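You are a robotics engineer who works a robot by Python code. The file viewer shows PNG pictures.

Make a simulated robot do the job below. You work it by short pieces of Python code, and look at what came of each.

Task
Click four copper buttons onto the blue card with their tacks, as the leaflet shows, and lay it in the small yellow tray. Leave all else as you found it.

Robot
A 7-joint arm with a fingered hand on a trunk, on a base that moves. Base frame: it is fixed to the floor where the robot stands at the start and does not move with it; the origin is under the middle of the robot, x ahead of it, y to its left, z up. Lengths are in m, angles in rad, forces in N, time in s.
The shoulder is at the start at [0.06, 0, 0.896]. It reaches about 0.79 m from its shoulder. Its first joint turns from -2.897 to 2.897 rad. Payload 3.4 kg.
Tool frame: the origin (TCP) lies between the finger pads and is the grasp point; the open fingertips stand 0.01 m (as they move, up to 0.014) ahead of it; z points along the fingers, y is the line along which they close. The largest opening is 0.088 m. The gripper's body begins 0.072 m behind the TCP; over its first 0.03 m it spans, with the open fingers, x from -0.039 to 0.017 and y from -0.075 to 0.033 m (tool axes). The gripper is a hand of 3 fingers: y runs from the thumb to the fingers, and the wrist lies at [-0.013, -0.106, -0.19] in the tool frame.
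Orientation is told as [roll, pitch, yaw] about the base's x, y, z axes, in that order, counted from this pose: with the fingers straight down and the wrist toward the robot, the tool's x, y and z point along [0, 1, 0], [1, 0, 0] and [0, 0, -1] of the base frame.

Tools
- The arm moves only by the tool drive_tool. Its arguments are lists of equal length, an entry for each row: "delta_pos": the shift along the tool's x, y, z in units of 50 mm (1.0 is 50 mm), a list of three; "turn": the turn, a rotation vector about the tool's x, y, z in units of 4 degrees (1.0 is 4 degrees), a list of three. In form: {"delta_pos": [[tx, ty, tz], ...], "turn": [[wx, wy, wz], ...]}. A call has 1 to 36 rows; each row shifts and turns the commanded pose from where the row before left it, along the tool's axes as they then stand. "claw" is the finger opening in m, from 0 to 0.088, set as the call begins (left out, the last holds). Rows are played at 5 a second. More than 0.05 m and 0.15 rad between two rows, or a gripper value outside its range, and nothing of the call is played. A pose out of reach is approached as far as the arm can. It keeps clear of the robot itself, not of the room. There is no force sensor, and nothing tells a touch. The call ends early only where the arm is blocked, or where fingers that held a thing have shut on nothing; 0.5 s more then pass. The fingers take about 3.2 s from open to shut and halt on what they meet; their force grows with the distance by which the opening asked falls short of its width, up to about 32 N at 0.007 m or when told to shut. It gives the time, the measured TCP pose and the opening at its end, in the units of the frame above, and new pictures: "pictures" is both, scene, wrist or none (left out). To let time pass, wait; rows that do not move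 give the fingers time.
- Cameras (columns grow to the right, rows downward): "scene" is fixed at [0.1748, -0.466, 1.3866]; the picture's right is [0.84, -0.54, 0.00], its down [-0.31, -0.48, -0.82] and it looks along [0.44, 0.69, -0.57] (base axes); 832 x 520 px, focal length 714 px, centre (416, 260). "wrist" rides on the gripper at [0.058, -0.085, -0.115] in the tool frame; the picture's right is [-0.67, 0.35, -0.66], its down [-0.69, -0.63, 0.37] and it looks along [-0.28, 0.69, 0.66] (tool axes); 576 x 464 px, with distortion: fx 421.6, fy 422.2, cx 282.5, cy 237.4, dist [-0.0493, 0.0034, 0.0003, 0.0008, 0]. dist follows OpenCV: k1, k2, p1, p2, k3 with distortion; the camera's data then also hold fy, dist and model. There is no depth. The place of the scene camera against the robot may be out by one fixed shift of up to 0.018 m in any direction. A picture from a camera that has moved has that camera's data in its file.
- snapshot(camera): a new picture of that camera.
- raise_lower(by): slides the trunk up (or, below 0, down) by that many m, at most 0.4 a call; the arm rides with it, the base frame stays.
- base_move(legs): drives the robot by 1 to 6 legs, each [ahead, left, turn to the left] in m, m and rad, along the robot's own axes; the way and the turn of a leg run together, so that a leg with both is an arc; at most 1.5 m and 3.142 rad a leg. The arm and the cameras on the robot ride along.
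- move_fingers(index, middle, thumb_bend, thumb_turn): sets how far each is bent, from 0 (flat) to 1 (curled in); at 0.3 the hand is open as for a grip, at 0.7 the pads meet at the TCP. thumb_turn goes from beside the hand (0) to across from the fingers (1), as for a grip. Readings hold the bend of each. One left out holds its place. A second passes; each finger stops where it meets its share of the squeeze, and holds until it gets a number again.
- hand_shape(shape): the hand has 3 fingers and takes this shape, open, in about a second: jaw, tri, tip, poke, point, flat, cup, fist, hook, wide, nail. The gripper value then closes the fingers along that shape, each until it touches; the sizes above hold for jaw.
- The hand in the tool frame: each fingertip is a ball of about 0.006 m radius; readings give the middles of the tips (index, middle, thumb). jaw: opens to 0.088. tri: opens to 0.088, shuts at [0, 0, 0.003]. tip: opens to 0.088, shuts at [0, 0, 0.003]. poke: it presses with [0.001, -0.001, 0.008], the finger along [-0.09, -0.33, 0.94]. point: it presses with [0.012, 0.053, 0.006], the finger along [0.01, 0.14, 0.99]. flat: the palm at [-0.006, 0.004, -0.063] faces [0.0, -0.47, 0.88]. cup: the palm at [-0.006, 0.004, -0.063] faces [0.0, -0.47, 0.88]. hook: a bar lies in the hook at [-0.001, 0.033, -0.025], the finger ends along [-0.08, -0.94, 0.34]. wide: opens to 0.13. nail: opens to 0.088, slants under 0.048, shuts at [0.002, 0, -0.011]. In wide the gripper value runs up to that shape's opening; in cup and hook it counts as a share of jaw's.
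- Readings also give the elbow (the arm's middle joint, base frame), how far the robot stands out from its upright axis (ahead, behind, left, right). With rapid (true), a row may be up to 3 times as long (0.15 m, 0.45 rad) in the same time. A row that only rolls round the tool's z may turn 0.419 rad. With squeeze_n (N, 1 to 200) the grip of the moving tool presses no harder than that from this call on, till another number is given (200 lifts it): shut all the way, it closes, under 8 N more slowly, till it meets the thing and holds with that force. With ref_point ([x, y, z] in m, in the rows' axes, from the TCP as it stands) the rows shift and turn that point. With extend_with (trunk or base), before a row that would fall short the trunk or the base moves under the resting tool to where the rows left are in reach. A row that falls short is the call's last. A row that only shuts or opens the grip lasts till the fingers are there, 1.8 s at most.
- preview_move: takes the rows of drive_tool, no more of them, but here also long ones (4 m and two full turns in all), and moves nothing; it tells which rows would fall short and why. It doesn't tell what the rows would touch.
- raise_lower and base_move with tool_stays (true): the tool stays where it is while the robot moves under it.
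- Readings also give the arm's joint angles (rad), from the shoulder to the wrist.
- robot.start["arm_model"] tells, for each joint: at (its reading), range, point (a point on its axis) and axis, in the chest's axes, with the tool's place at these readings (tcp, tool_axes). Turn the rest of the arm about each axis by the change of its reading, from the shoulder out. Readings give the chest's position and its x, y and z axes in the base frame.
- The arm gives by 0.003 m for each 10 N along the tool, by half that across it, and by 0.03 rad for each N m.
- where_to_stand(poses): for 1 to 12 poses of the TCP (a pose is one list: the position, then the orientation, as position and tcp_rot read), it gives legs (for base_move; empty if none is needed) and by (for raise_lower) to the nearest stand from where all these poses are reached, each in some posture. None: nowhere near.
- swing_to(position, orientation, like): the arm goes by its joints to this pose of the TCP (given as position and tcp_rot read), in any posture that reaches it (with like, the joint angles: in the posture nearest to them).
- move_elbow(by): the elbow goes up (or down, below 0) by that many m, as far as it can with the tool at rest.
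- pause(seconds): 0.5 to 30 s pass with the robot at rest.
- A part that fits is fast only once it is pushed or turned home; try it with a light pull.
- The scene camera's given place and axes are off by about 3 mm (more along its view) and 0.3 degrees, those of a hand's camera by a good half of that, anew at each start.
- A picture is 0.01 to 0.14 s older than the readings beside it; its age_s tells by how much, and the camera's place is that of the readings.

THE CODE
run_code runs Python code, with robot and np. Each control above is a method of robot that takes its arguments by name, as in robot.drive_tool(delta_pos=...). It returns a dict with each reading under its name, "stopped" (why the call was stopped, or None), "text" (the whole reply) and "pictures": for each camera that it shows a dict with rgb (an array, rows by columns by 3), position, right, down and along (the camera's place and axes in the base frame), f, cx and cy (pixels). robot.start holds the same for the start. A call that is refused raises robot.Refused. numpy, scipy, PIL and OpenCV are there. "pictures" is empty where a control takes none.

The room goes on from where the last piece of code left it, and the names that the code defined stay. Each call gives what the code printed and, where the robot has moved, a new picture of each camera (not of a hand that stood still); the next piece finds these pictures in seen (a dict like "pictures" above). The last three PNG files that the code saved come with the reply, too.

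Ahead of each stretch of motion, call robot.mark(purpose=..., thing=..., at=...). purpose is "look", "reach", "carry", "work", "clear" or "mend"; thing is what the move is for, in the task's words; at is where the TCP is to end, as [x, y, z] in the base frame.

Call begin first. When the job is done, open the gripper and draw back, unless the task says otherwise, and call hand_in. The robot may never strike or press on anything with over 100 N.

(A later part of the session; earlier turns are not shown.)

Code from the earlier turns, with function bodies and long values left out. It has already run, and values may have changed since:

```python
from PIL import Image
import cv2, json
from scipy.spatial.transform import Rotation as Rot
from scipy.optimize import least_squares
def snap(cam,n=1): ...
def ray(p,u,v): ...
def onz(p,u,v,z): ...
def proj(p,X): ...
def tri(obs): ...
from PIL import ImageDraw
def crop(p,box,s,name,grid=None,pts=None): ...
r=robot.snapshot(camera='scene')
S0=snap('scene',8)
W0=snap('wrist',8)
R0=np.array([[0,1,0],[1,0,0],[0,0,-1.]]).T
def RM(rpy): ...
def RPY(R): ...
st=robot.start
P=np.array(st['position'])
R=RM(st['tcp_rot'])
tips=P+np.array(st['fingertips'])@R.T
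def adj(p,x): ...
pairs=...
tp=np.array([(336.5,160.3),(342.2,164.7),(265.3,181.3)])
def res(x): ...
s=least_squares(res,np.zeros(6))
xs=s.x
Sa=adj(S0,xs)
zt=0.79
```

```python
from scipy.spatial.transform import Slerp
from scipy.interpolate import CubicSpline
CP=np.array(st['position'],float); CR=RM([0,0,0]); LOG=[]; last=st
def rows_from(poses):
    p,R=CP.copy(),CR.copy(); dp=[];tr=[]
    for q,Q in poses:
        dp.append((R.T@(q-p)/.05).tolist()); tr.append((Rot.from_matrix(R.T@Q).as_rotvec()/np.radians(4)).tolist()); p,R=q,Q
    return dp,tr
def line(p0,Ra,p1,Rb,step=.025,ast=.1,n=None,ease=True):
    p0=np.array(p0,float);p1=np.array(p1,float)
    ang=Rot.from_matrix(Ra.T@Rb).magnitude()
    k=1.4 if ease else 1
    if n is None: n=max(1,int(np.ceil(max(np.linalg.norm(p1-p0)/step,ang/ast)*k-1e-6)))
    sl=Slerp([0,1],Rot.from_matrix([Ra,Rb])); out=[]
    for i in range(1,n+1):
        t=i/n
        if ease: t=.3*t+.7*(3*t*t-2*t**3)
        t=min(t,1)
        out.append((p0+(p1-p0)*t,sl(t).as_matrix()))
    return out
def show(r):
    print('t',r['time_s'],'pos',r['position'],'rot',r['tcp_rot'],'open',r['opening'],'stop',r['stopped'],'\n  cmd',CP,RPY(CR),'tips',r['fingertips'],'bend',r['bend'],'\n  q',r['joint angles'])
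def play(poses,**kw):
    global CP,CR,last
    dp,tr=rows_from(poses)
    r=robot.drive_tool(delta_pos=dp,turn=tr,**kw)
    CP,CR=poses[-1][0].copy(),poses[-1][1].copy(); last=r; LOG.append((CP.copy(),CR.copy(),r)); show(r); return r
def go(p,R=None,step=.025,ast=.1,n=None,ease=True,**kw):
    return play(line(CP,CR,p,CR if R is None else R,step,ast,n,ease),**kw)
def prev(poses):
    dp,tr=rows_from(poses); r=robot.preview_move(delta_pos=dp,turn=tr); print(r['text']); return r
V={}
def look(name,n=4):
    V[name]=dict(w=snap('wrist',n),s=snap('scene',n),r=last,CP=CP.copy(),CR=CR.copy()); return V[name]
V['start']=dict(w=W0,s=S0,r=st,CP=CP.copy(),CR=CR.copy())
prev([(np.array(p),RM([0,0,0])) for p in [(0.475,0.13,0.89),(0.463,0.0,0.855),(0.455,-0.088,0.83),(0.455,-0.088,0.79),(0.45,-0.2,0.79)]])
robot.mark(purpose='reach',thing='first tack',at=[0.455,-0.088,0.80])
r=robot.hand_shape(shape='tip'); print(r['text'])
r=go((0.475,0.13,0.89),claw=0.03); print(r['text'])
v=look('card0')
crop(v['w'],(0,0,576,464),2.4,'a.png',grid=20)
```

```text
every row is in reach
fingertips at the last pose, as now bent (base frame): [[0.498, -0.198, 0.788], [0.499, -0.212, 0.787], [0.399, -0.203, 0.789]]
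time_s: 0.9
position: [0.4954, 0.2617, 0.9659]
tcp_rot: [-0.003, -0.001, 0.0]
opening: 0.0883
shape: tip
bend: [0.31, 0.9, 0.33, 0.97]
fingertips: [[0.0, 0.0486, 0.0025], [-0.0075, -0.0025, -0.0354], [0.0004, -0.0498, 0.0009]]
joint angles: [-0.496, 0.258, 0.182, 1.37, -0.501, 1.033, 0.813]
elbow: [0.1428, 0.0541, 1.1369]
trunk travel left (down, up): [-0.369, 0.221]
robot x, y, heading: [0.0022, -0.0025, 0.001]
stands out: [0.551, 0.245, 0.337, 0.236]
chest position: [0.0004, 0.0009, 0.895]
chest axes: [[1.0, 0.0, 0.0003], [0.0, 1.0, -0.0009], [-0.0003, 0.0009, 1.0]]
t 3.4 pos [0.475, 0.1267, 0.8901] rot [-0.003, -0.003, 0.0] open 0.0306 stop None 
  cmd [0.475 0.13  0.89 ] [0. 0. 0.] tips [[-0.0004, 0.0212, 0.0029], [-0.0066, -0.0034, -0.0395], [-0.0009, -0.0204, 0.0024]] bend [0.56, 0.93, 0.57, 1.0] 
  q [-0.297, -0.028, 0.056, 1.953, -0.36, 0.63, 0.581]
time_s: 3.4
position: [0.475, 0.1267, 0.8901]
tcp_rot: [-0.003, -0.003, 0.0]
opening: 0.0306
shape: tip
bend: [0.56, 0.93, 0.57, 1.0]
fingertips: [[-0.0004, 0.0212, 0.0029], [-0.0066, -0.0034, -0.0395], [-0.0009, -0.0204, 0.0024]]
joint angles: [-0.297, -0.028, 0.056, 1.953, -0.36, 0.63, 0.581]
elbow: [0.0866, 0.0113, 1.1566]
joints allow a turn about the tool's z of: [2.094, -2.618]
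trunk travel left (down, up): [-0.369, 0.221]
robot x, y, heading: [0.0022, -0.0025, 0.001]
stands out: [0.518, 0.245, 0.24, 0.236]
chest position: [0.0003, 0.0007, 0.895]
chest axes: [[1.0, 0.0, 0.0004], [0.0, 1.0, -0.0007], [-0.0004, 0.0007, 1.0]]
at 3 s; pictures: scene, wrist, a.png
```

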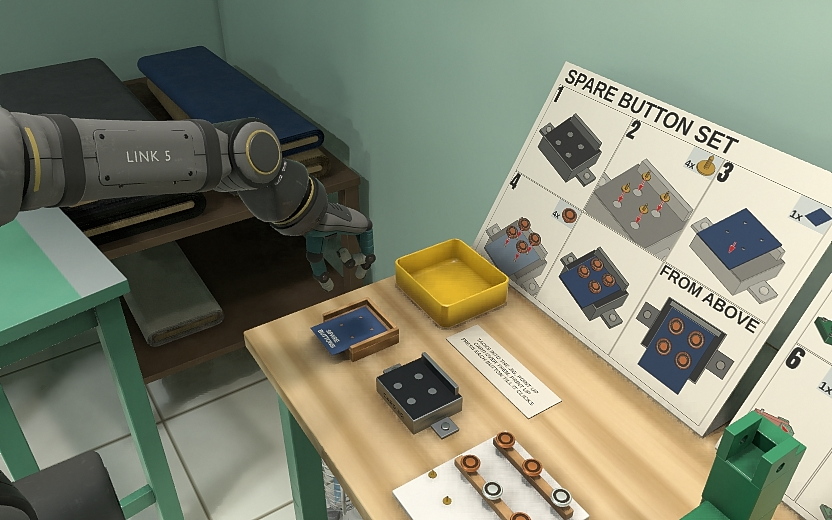

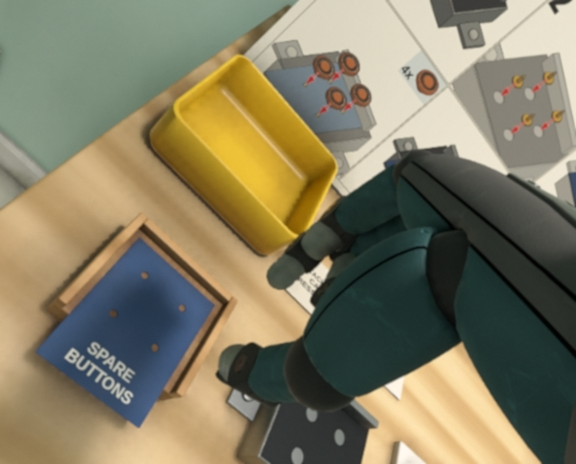

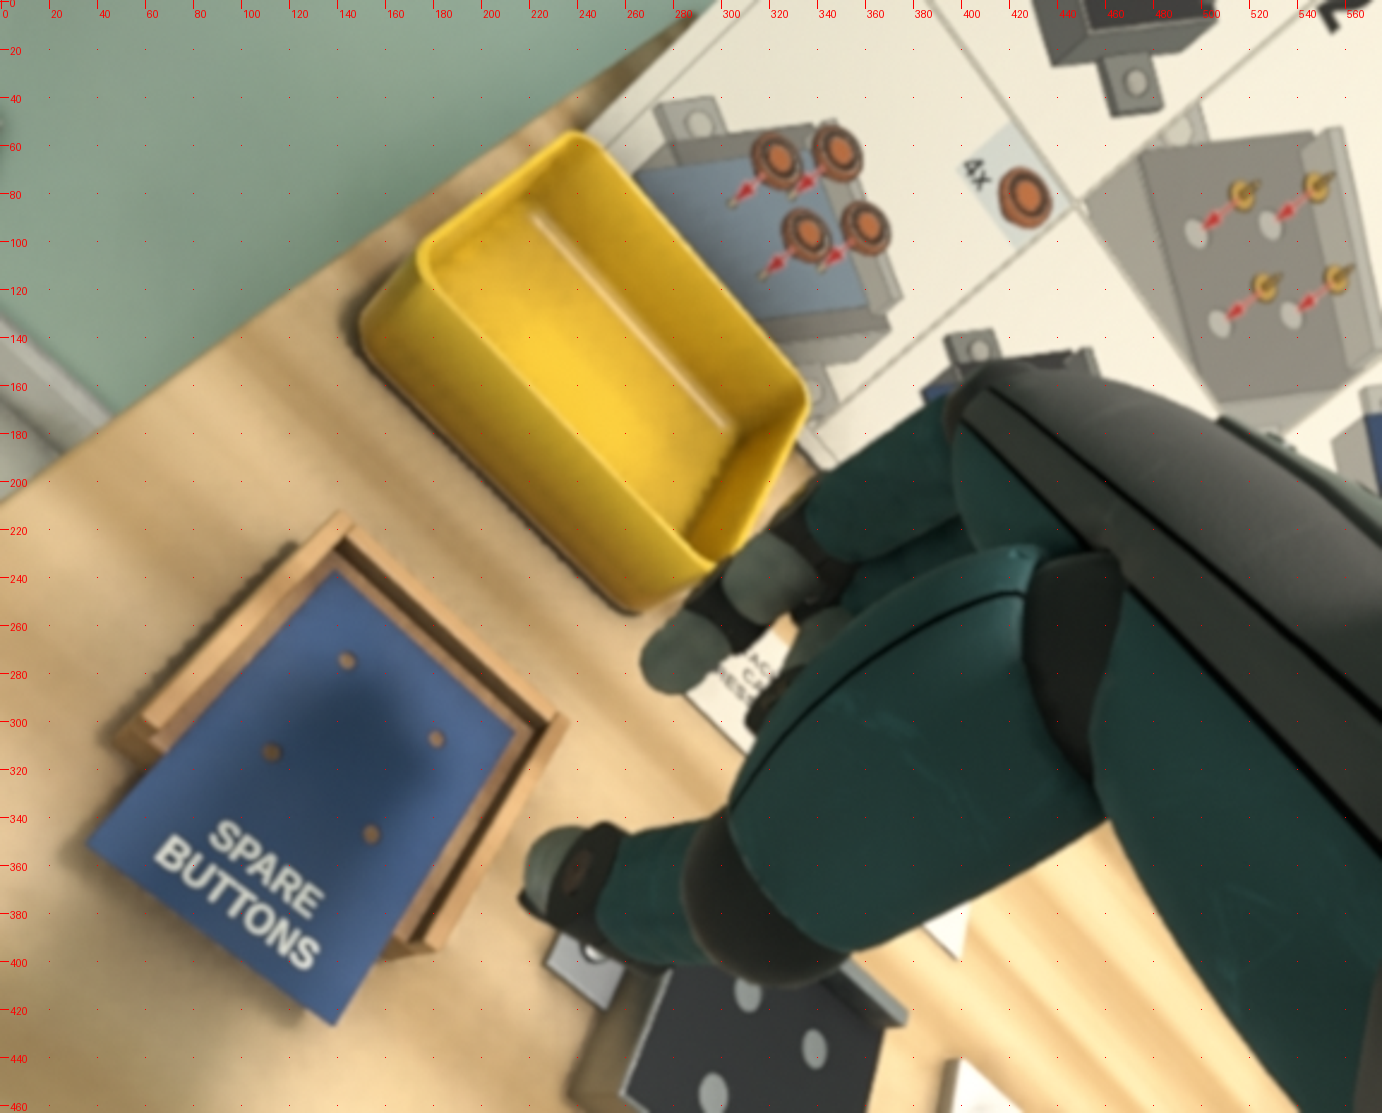

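```python
AM=robot.start['arm_model']
def fk(r):
    q=np.array(r['joint angles'])-AM['at']; p=np.array(AM['tcp']);R=np.array(AM['tool_axes']).T
    for i in range(6,-1,-1):
        a=np.array(AM['axis'][i]);a/=np.linalg.norm(a);M=Rot.from_rotvec(a*q[i]).as_matrix();o=np.array(AM['point'][i]);p=o+M@(p-o);R=M@R
    C=np.array(r['chest axes']).T
    return np.array(r['chest position'])+C@p,C@R
def camtool(v):
    r=v['r'];P=np.array(r['position']);R=RM(r['tcp_rot']);w=v['w']
    print('cam in tool',R.T@(w['position']-P),R.T@w['along'],'fk',fk(r)[0],RPY(fk(r)[1]))
r=go((0.468,-0.005,0.86))
v=look('jig0')
for k in V: camtool(V[k])
crop(v['w'],(0,0,576,464),2.4,'a.png',grid=20)
```

```text
t 5.4 pos [0.4676, -0.0075, 0.8598] rot [-0.001, -0.001, 0.0] open 0.0306 stop None 
  cmd [ 0.468 -0.005  0.86 ] [0. 0. 0.] tips [[-0.0004, 0.0212, 0.0029], [-0.0066, -0.0034, -0.0395], [-0.0009, -0.0204, 0.0024]] bend [0.56, 0.93, 0.57, 1.0] 
  q [-0.178, -0.099, -0.237, 2.129, 0.037, 0.464, -0.093]
cam in tool [ 0.0567 -0.0853 -0.1159] [-0.2838  0.695   0.6605] fk [0.4954 0.2596 0.9661] [-0.0014  0.0001  0.0008]
cam in tool [ 0.0575 -0.0844 -0.1171] [-0.2824  0.6938  0.6625] fk [0.4767 0.1269 0.8914] [-0.0003 -0.0026  0.0005]
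cam in tool [ 0.0574 -0.0856 -0.1169] [-0.2849  0.6932  0.662 ] fk [ 0.4683 -0.0087  0.8603] [ 0.0008 -0.0007 -0.0002]
at 5 s; pictures: scene, wrist, a.png
```

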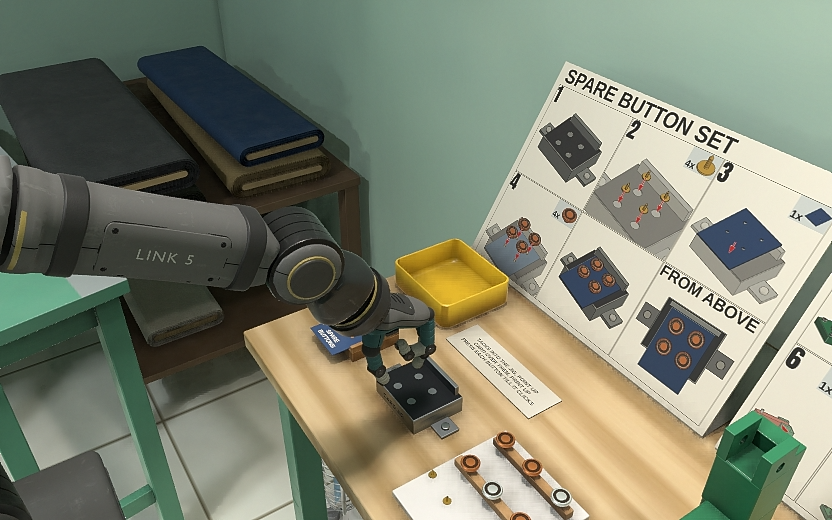

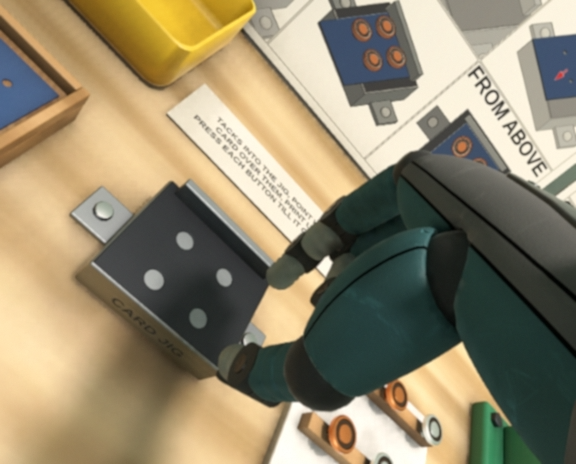

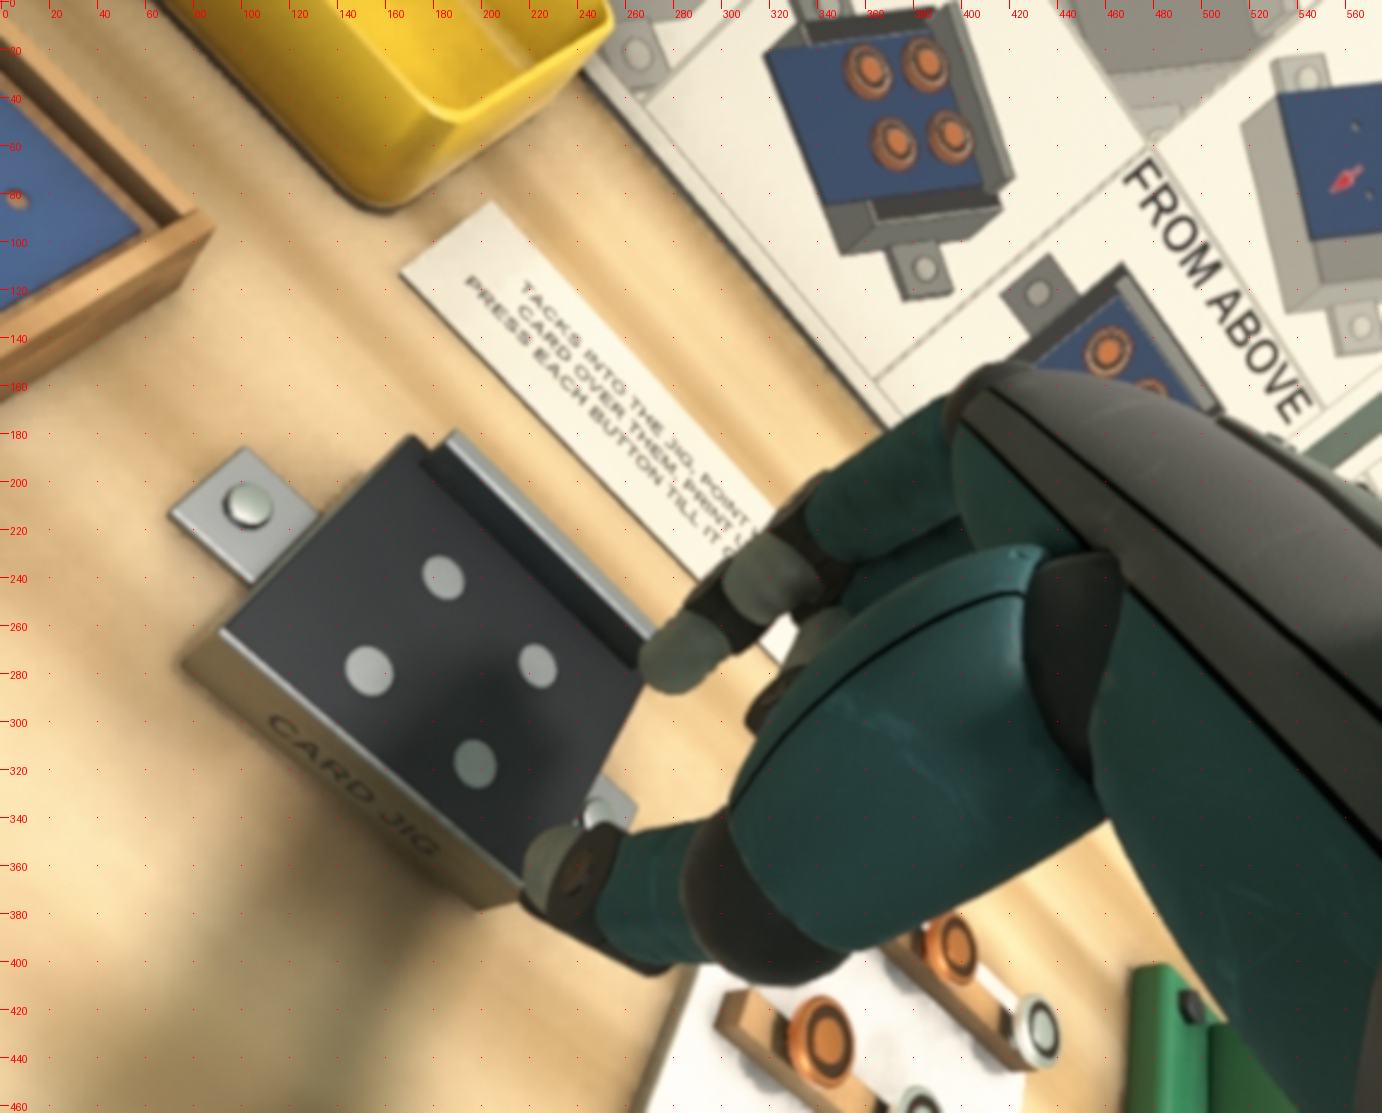

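```python
r=go((0.457,-0.089,0.826),claw=0.02)
v=look('t1a')
camtool(v)
crop(v['w'],(0,0,576,464),2.4,'a.png',grid=20)
a=V['jig0']['w']['rgb'].astype(float)
crop(np.clip((a-20)*3,0,255).astype(np.uint8),(80,170,290,380),6,'b.png',grid=20)
```

```text
t 7.1 pos [0.4546, -0.0908, 0.8254] rot [-0.001, -0.003, 0.0] open 0.02 stop None 
  cmd [ 0.457 -0.089  0.826] [0. 0. 0.] tips [[-0.0003, 0.016, 0.0023], [-0.0073, -0.0023, -0.0402], [0.0002, -0.0171, 0.0021]] bend [0.6, 0.93, 0.61, 1.0] 
  q [-0.124, -0.021, -0.466, 2.169, 0.494, 0.421, -0.74]
cam in tool [ 0.0577 -0.084  -0.1166] [-0.2837  0.693   0.6627] fk [ 0.4562 -0.0922  0.8249] [-0.0002  0.0004  0.0001]
at 7 s; pictures: scene, wrist, a.png, b.png
```

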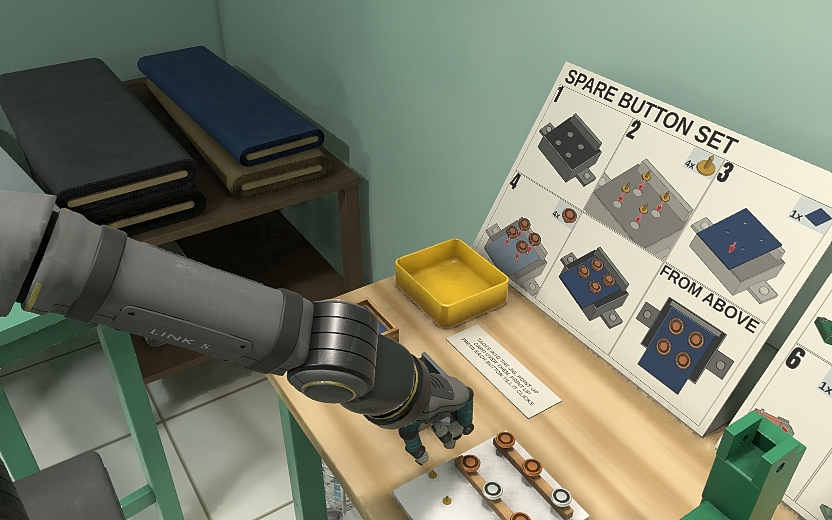

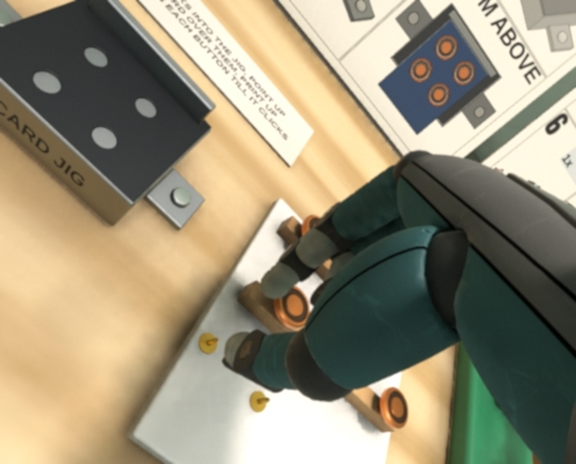

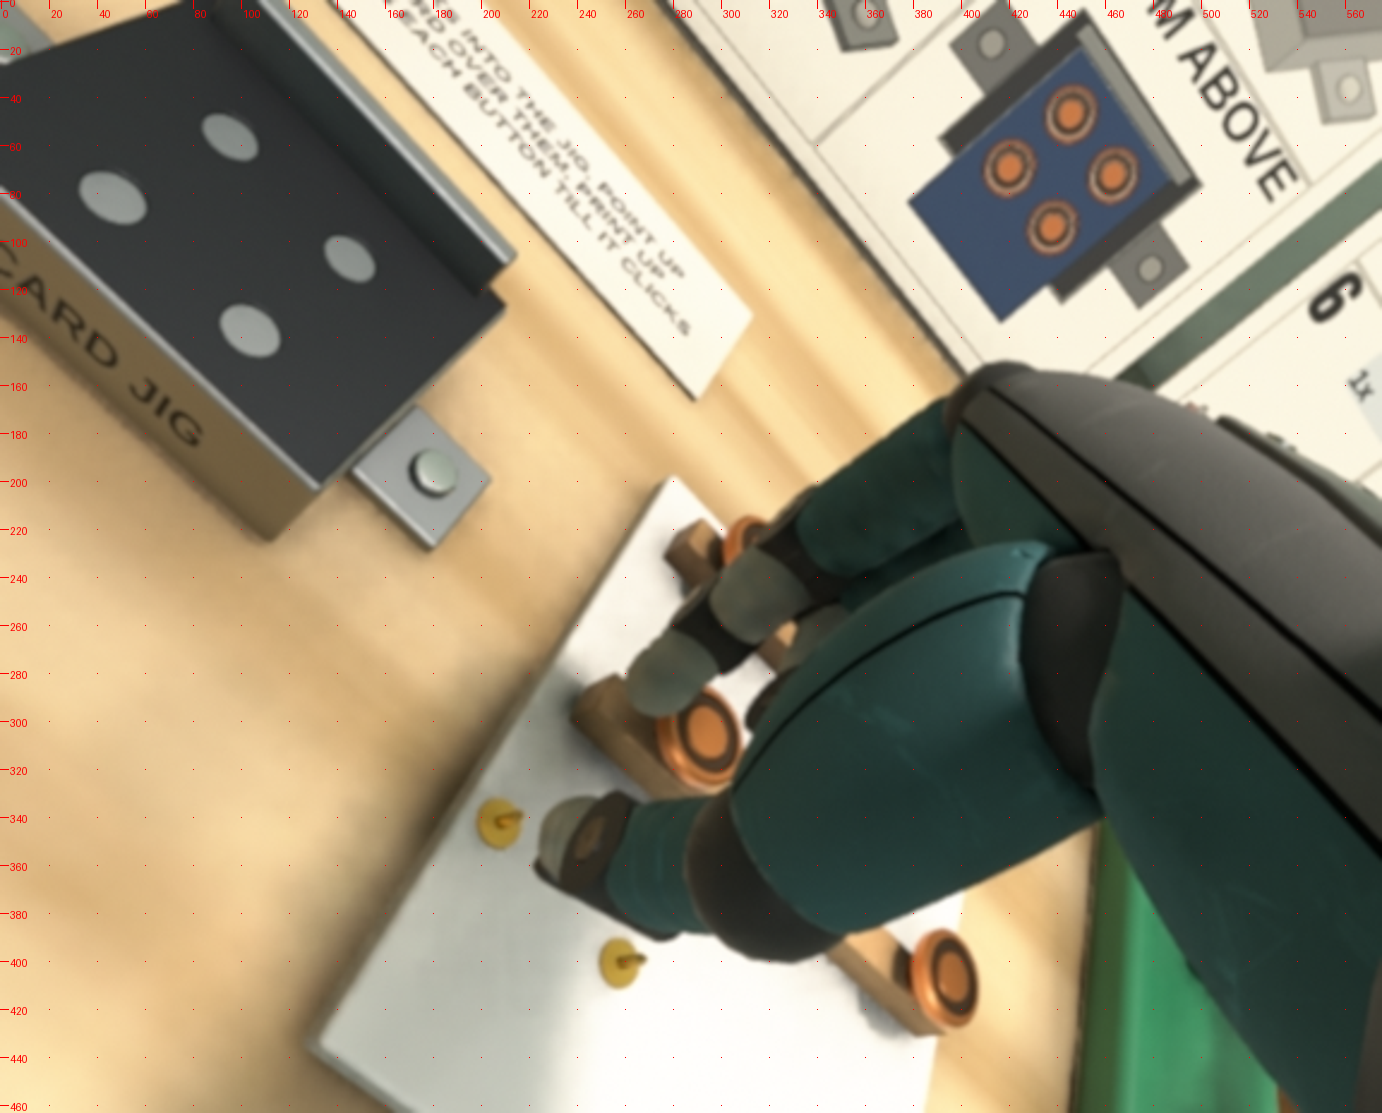

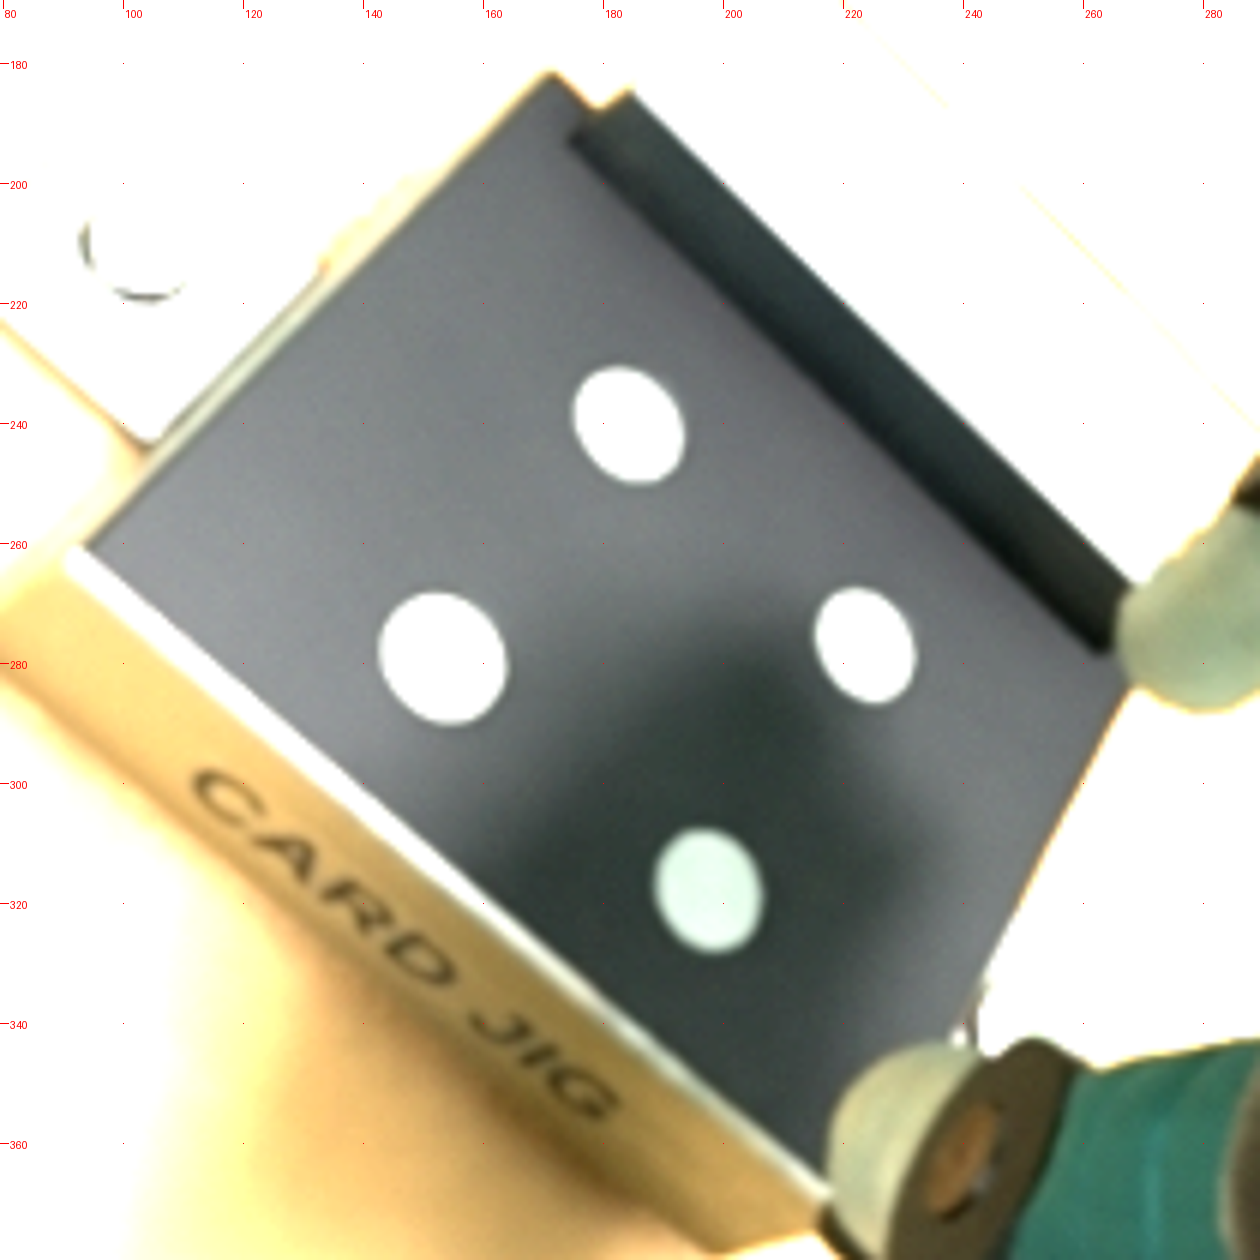

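```python
from scipy.ndimage import map_coordinates, gaussian_filter1d
def samp(img,pts):
    pts=np.asarray(pts); 
    return np.stack([map_coordinates(img[...,c].astype(float),[pts[...,1],pts[...,0]],order=1,mode='nearest') for c in range(3)],-1)
def edge_along(img,p,n,w,col=None,sg=6):
    t=np.arange(-w-1.5,w+1.5,.1); pr=samp(img,np.array(p)+t[:,None]*np.array(n))
    g=gaussian_filter1d(pr,sg,axis=0,order=1)*10
    m=np.linalg.norm(g,axis=1) if col is None else g@np.array(col)
    m[np.abs(t)>w]=0;i=np.argmax(m)
    a=i;b=i
    while a>0 and m[a-1]>.7*m[i]:a-=1
    while b<len(t)-1 and m[b+1]>.7*m[i]:b+=1
    ww=m[a:b+1]-.7*m[i]+1e-9
    return np.array(p)+np.array(n)*(t[a:b+1]@ww/ww.sum()),m[i]
def ell(p,c,rad,w=None,col=None,angs=None,ret=False):
    img=p['rgb'];c=np.array(c,float);w=w or rad*.5
    for it in range(2):
        E=np.array([edge_along(img,c+rad*np.array([np.cos(a),np.sin(a)]),[np.cos(a),np.sin(a)],w,col)[0] for a in (np.linspace(0,2*np.pi,36,endpoint=False) if angs is None else np.radians(angs))])
        e=cv2.fitEllipse(E.astype(np.float32));c=np.array(e[0])
    return (e,E) if ret else c
def fitline(p,a,b,w=2,col=None,n=20):
    a=np.array(a,float);b=np.array(b,float);d=(b-a)/np.linalg.norm(b-a);nn=np.array([-d[1],d[0]])
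    return np.array([edge_along(p['rgb'],a+(b-a)*t,nn,w,col)[0] for t in np.linspace(0,1,n)])
def corner(p,c,a,b,L=22,w=2,col=None):
    c=np.array(c,float);A=[];B=[]
    for e in(a,b):
        d=np.array(e)-c;l=min(L,np.linalg.norm(d)-3);d=d/np.linalg.norm(d);E=fitline(p,c+4*d,c+l*d,w,col)
        m=E.mean(0);n=np.linalg.svd(E-m)[2][1];A.append(n);B.append(n@m)
    return np.linalg.solve(A,B)
OB={k:{} for k in['S','start','card0','jig0','t1a']}
def img(k): return S0 if k=='S' else V[k]['w']
dk=[-.58]*3
for k,L in {'S':[('j1',397.2,385.3,3.7),('j2',418,375.6,3.7),('j3',431.7,390.6,3.7),('j4',410.7,400.6,3.7)],
 'card0':[('j3',338.7,436.5,6.5),('j4',296.5,455,7)],
 'jig0':[('j1',153,279,10),('j2',184,240,9),('j3',223.5,277,8.5),('j4',197.5,318,9.5)],
 't1a':[('j1',46.5,82,12),('j2',95,56.5,10.5),('j3',145,107,10),('j4',103.5,137,11.5)]}.items():
    for n,u,v_,rad in L: OB[k][n]=ell(img(k),(u,v_),rad,col=dk)
for k,L in {'S':[('h1',341,324.4,1.6),('h2',360.3,316.8,1.6),('h3',371.3,328.7,1.6),('h4',351.9,336.7,1.6)],
 'card0':[('h1',112.7,313,4),('h2',144,275,3.7),('h3',181.3,307.5,3.5),('h4',154,347,3.7)],'jig0':[('h3',7,82.5,4.5)]}.items():
    for n,u,v_,rad in L: OB[k][n]=ell(img(k),(u,v_),rad,w=1.2 if k=='S' else 2,col=[-.9,-.4,0])
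def C(k,n,c,a,b,**kw): OB[k][n]=corner(img(k),c,a,b,**kw)
C('S','l1',(445.3,338.5),(476.5,324),(528,418),col=None);C('S','l2',(476.5,324),(445.3,338.5),(561,400.5))
C('S','l3',(561.3,400.5),(476.5,324),(528,418));C('S','l4',(528,418),(561.3,400.5),(445.3,338.5))
C('jig0','l1',(166,112),(204,83),(290,241));C('jig0','l2',(204,83),(166,112),(322,210))
C('t1a','l3',(313,130),(289.5,166),(192,0));C('t1a','l4',(289.5,166),(313,130),(139,0))
C('start','l3',(416,448),(360,396),(414,464))
C('S','c1',(310.5,327.5),(332,354.5),(366,306.5));C('S','c4',(332,354.5),(310.5,327.5),(348,347.5))
C('card0','c1',(35,351),(138.5,427),(139,237));C('card0','c4',(138.5,427),(35,351),(214,305));C('card0','c2',(139,237),(35,351),(214,305));C('card0','c3',(214,305),(139,237),(138.5,427))
C('jig0','c3',(58,95.5),(0,38),(0,129))
C('S','c2',(365.7,306.3),(310.5,327.5),(386.5,329.5),w=1.2)
C('S','m1',(392,490.5),(505,430),(413,519),w=1.5);C('t1a','m1',(131,434),(279,198),(176,464),w=1.5)
for k in OB: print(k,{n:np.round(x,2).tolist() for n,x in OB[k].items()})
crop(V['t1a']['w'],(190,320,280,420),12,'a.png',grid=10)
crop(S0,(420,460,460,510),20,'b.png',grid=10)
crop(S0,(680,145,725,185),20,'c.png',grid=10)
```

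```text
S {'j1': [397.38, 385.4], 'j2': [418.18, 375.89], 'j3': [431.83, 390.63], 'j4': [410.82, 400.64], 'h1': [341.06, 324.51], 'h2': [360.2, 316.9], 'h3': [371.32, 328.81], 'h4': [351.81, 336.85], 'l1': [445.6, 337.75], 'l2': [476.95, 323.89], 'l3': [561.53, 399.72], 'l4': [528.09, 417.63], 'c1': [309.87, 328.13], 'c4': [331.83, 354.66], 'c2': [365.08, 305.97], 'm1': [391.43, 490.47]}
start {'l3': [416.46, 448.47]}
card0 {'j3': [339.03, 436.87], 'j4': [296.89, 456.23], 'h1': [112.54, 313.28], 'h2': [144.01, 275.25], 'h3': [181.17, 307.67], 'h4': [154.22, 347.29], 'c1': [34.3, 351.08], 'c4': [138.56, 427.94], 'c2': [138.9, 236.32], 'c3': [214.44, 304.81]}
jig0 {'j1': [153.45, 279.24], 'j2': [184.35, 240.36], 'j3': [223.68, 277.13], 'j4': [197.65, 317.93], 'h3': [6.63, 83.18], 'l1': [166.49, 112.67], 'l2': [204.61, 82.84], 'c3': [59.57, 95.68]}
t1a {'j1': [46.5, 82.05], 'j2': [95.49, 56.78], 'j3': [145.25, 107.47], 'j4': [103.79, 137.5], 'l3': [313.85, 130.91], 'l4': [290.56, 166.34], 'm1': [131.49, 434.17]}
at 7 s; pictures: a.png, b.png, c.png
```

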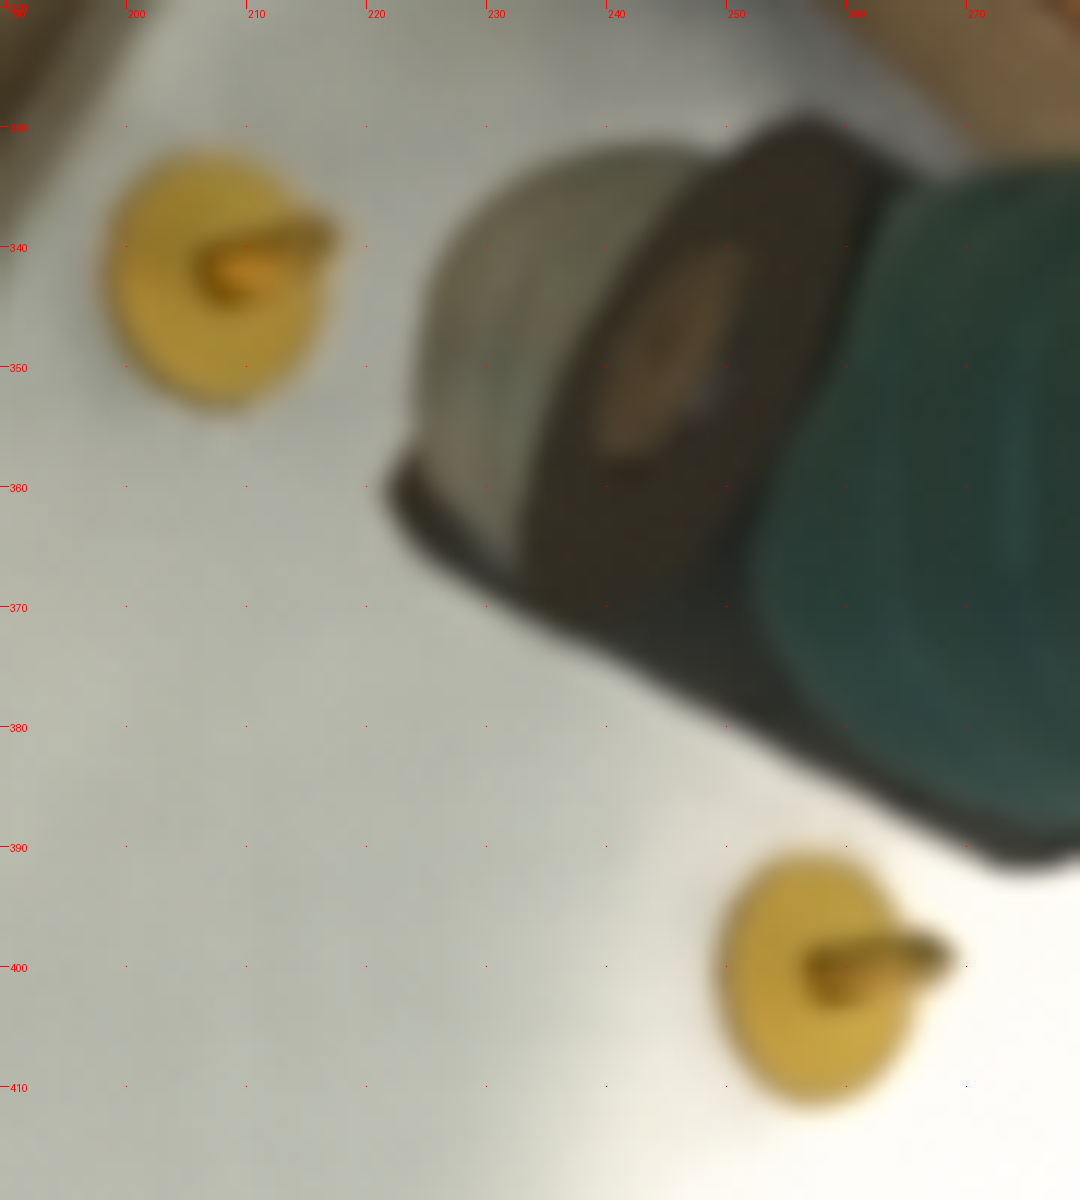

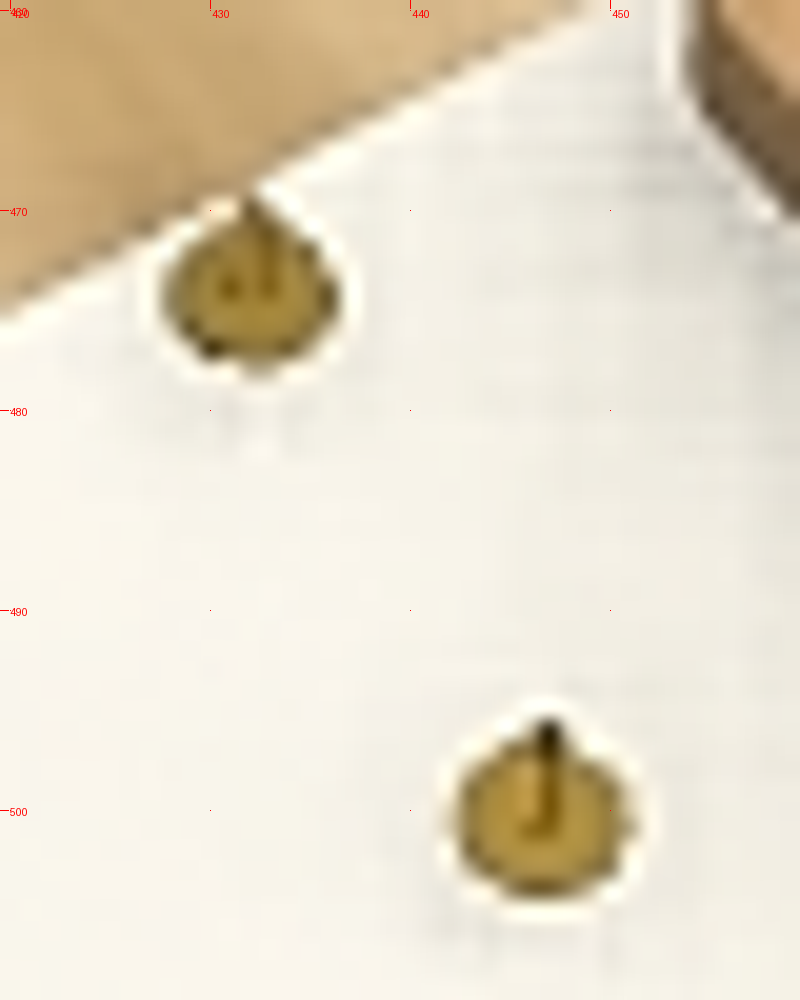

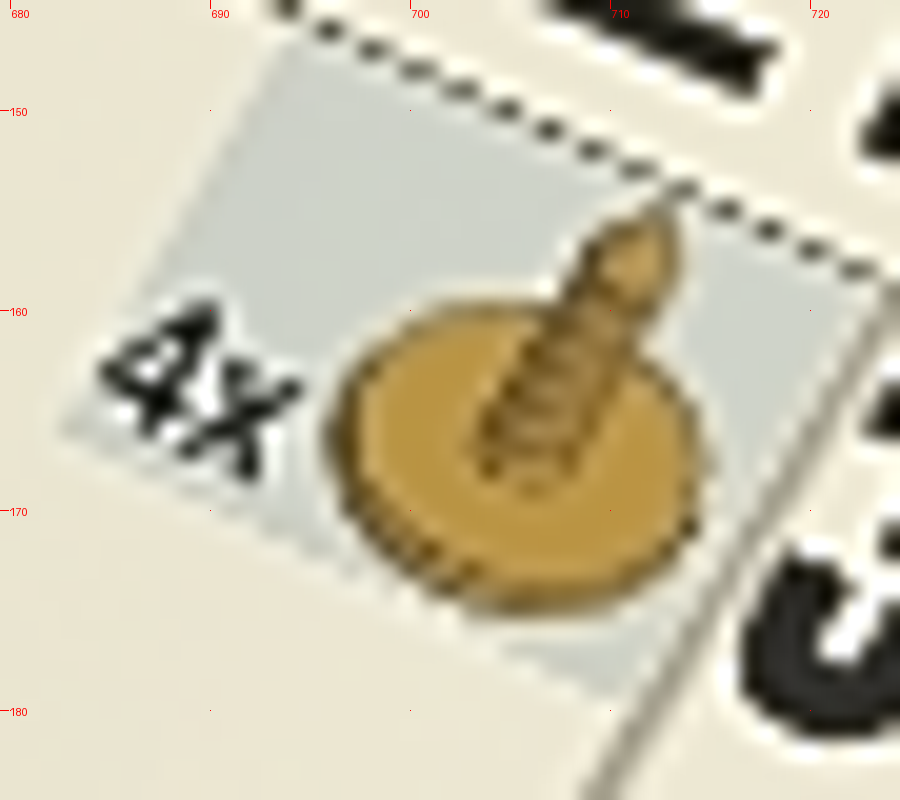

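```python
ycol=[-.4,0,.9]
OB['t1a']['t1']=ell(img('t1a'),(207.3,343),9.7,w=3,col=ycol,angs=np.arange(20,310,10))
OB['t1a']['t2']=ell(img('t1a'),(257.3,401),9.5,w=3,col=ycol,angs=np.arange(25,320,10))
OB['S']['t1']=ell(S0,(432.1,474.3),4,w=1.5,col=ycol,angs=np.arange(-55,235,10))
OB['S']['t2']=ell(S0,(446.6,500.5),4.2,w=1.5,col=ycol,angs=np.arange(-55,235,10))
OB['t1a']['p1']=np.array([217.5,339]);OB['t1a']['p2']=np.array([268.8,399.2]);OB['S']['p1']=np.array([432.2,469.2]);OB['S']['p2']=np.array([446.9,495.4])
for k,L in {'S':[('b1',469.7,461.5,4.5),('b2',505,437.5,4.4),('b3',531.5,465.5,4.5),('s1',492,488.5,4.8),('s2',561,495.5,4.8),('f1',675.7,325.7,3.5),('f2',695.7,339,3.5),('f3',682.6,360,3.5),('f4',663.2,346,3.5)],
 'jig0':[('b1',344,433,8.5),('b3',398.7,393.5,6.5),('s2',433.5,429,6.3),('f1',461,145.5,4.5)],
 't1a':[('b1',294.5,305,8.5),('f1',445.5,47,5),('f2',463.3,72,5),('f3',437.7,94,5),('f4',419.7,69,5)]}.items():
    for n,u,v_,rad in L: OB[k][n]=ell(img(k),(u,v_),rad,w=rad*.4,col=dk)
for k,L in {'S':[('d1',557.5,142,2.6),('d2',569.7,134,2.6),('d3',580,146,2.6)],'start':[('d1',453.5,127.5,4),('d2',474,125,4),('d3',480.7,149.5,4)]}.items():
    for n,u,v_,rad in L: OB[k][n]=ell(img(k),(u,v_),rad,w=1.5,col=dk)
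def sheet(items,name,cols=3):
    w=max(i.width for i in items);h=max(i.height for i in items);rows=-(-len(items)//cols)
    im=Image.new('RGB',(w*min(cols,len(items)),h*rows))
    for i,a in enumerate(items): im.paste(a,(w*(i%cols),h*(i//cols)))
    im.save(name)
import io
def cr(p,c,hw,s,pts=None,grid=10):
    c=np.round(c).astype(int); return crop(p,(c[0]-hw,c[1]-hw,c[0]+hw,c[1]+hw),s,'/tmp/x.bmp',grid=grid,pts=pts)
its=[]
for k in ['card0','jig0','t1a']:
    r=V[k]['r'];P=np.array(r['position']);R=RM(r['tcp_rot']);tp_=P+np.array(r['fingertips'])@R.T
    its.append(cr(V[k]['s'],proj(Sa,P),30,11,pts=proj(Sa,tp_))); print(proj(Sa,tp_))
its.append(cr(V['t1a']['w'],(255,320),55,6,pts=proj(V['t1a']['w'],tp_)))
sheet(its,'a.png',2)
```

```text
[[359.7513 276.5658]
 [341.4362 255.7966]
 [328.0858 288.1268]]
[[416.5364 365.2268]
 [399.4763 347.0754]
 [382.9977 380.243 ]]
[[446.317  445.8643]
 [435.7952 428.9904]
 [418.1765 459.8486]]
at 7 s; pictures: a.png
```

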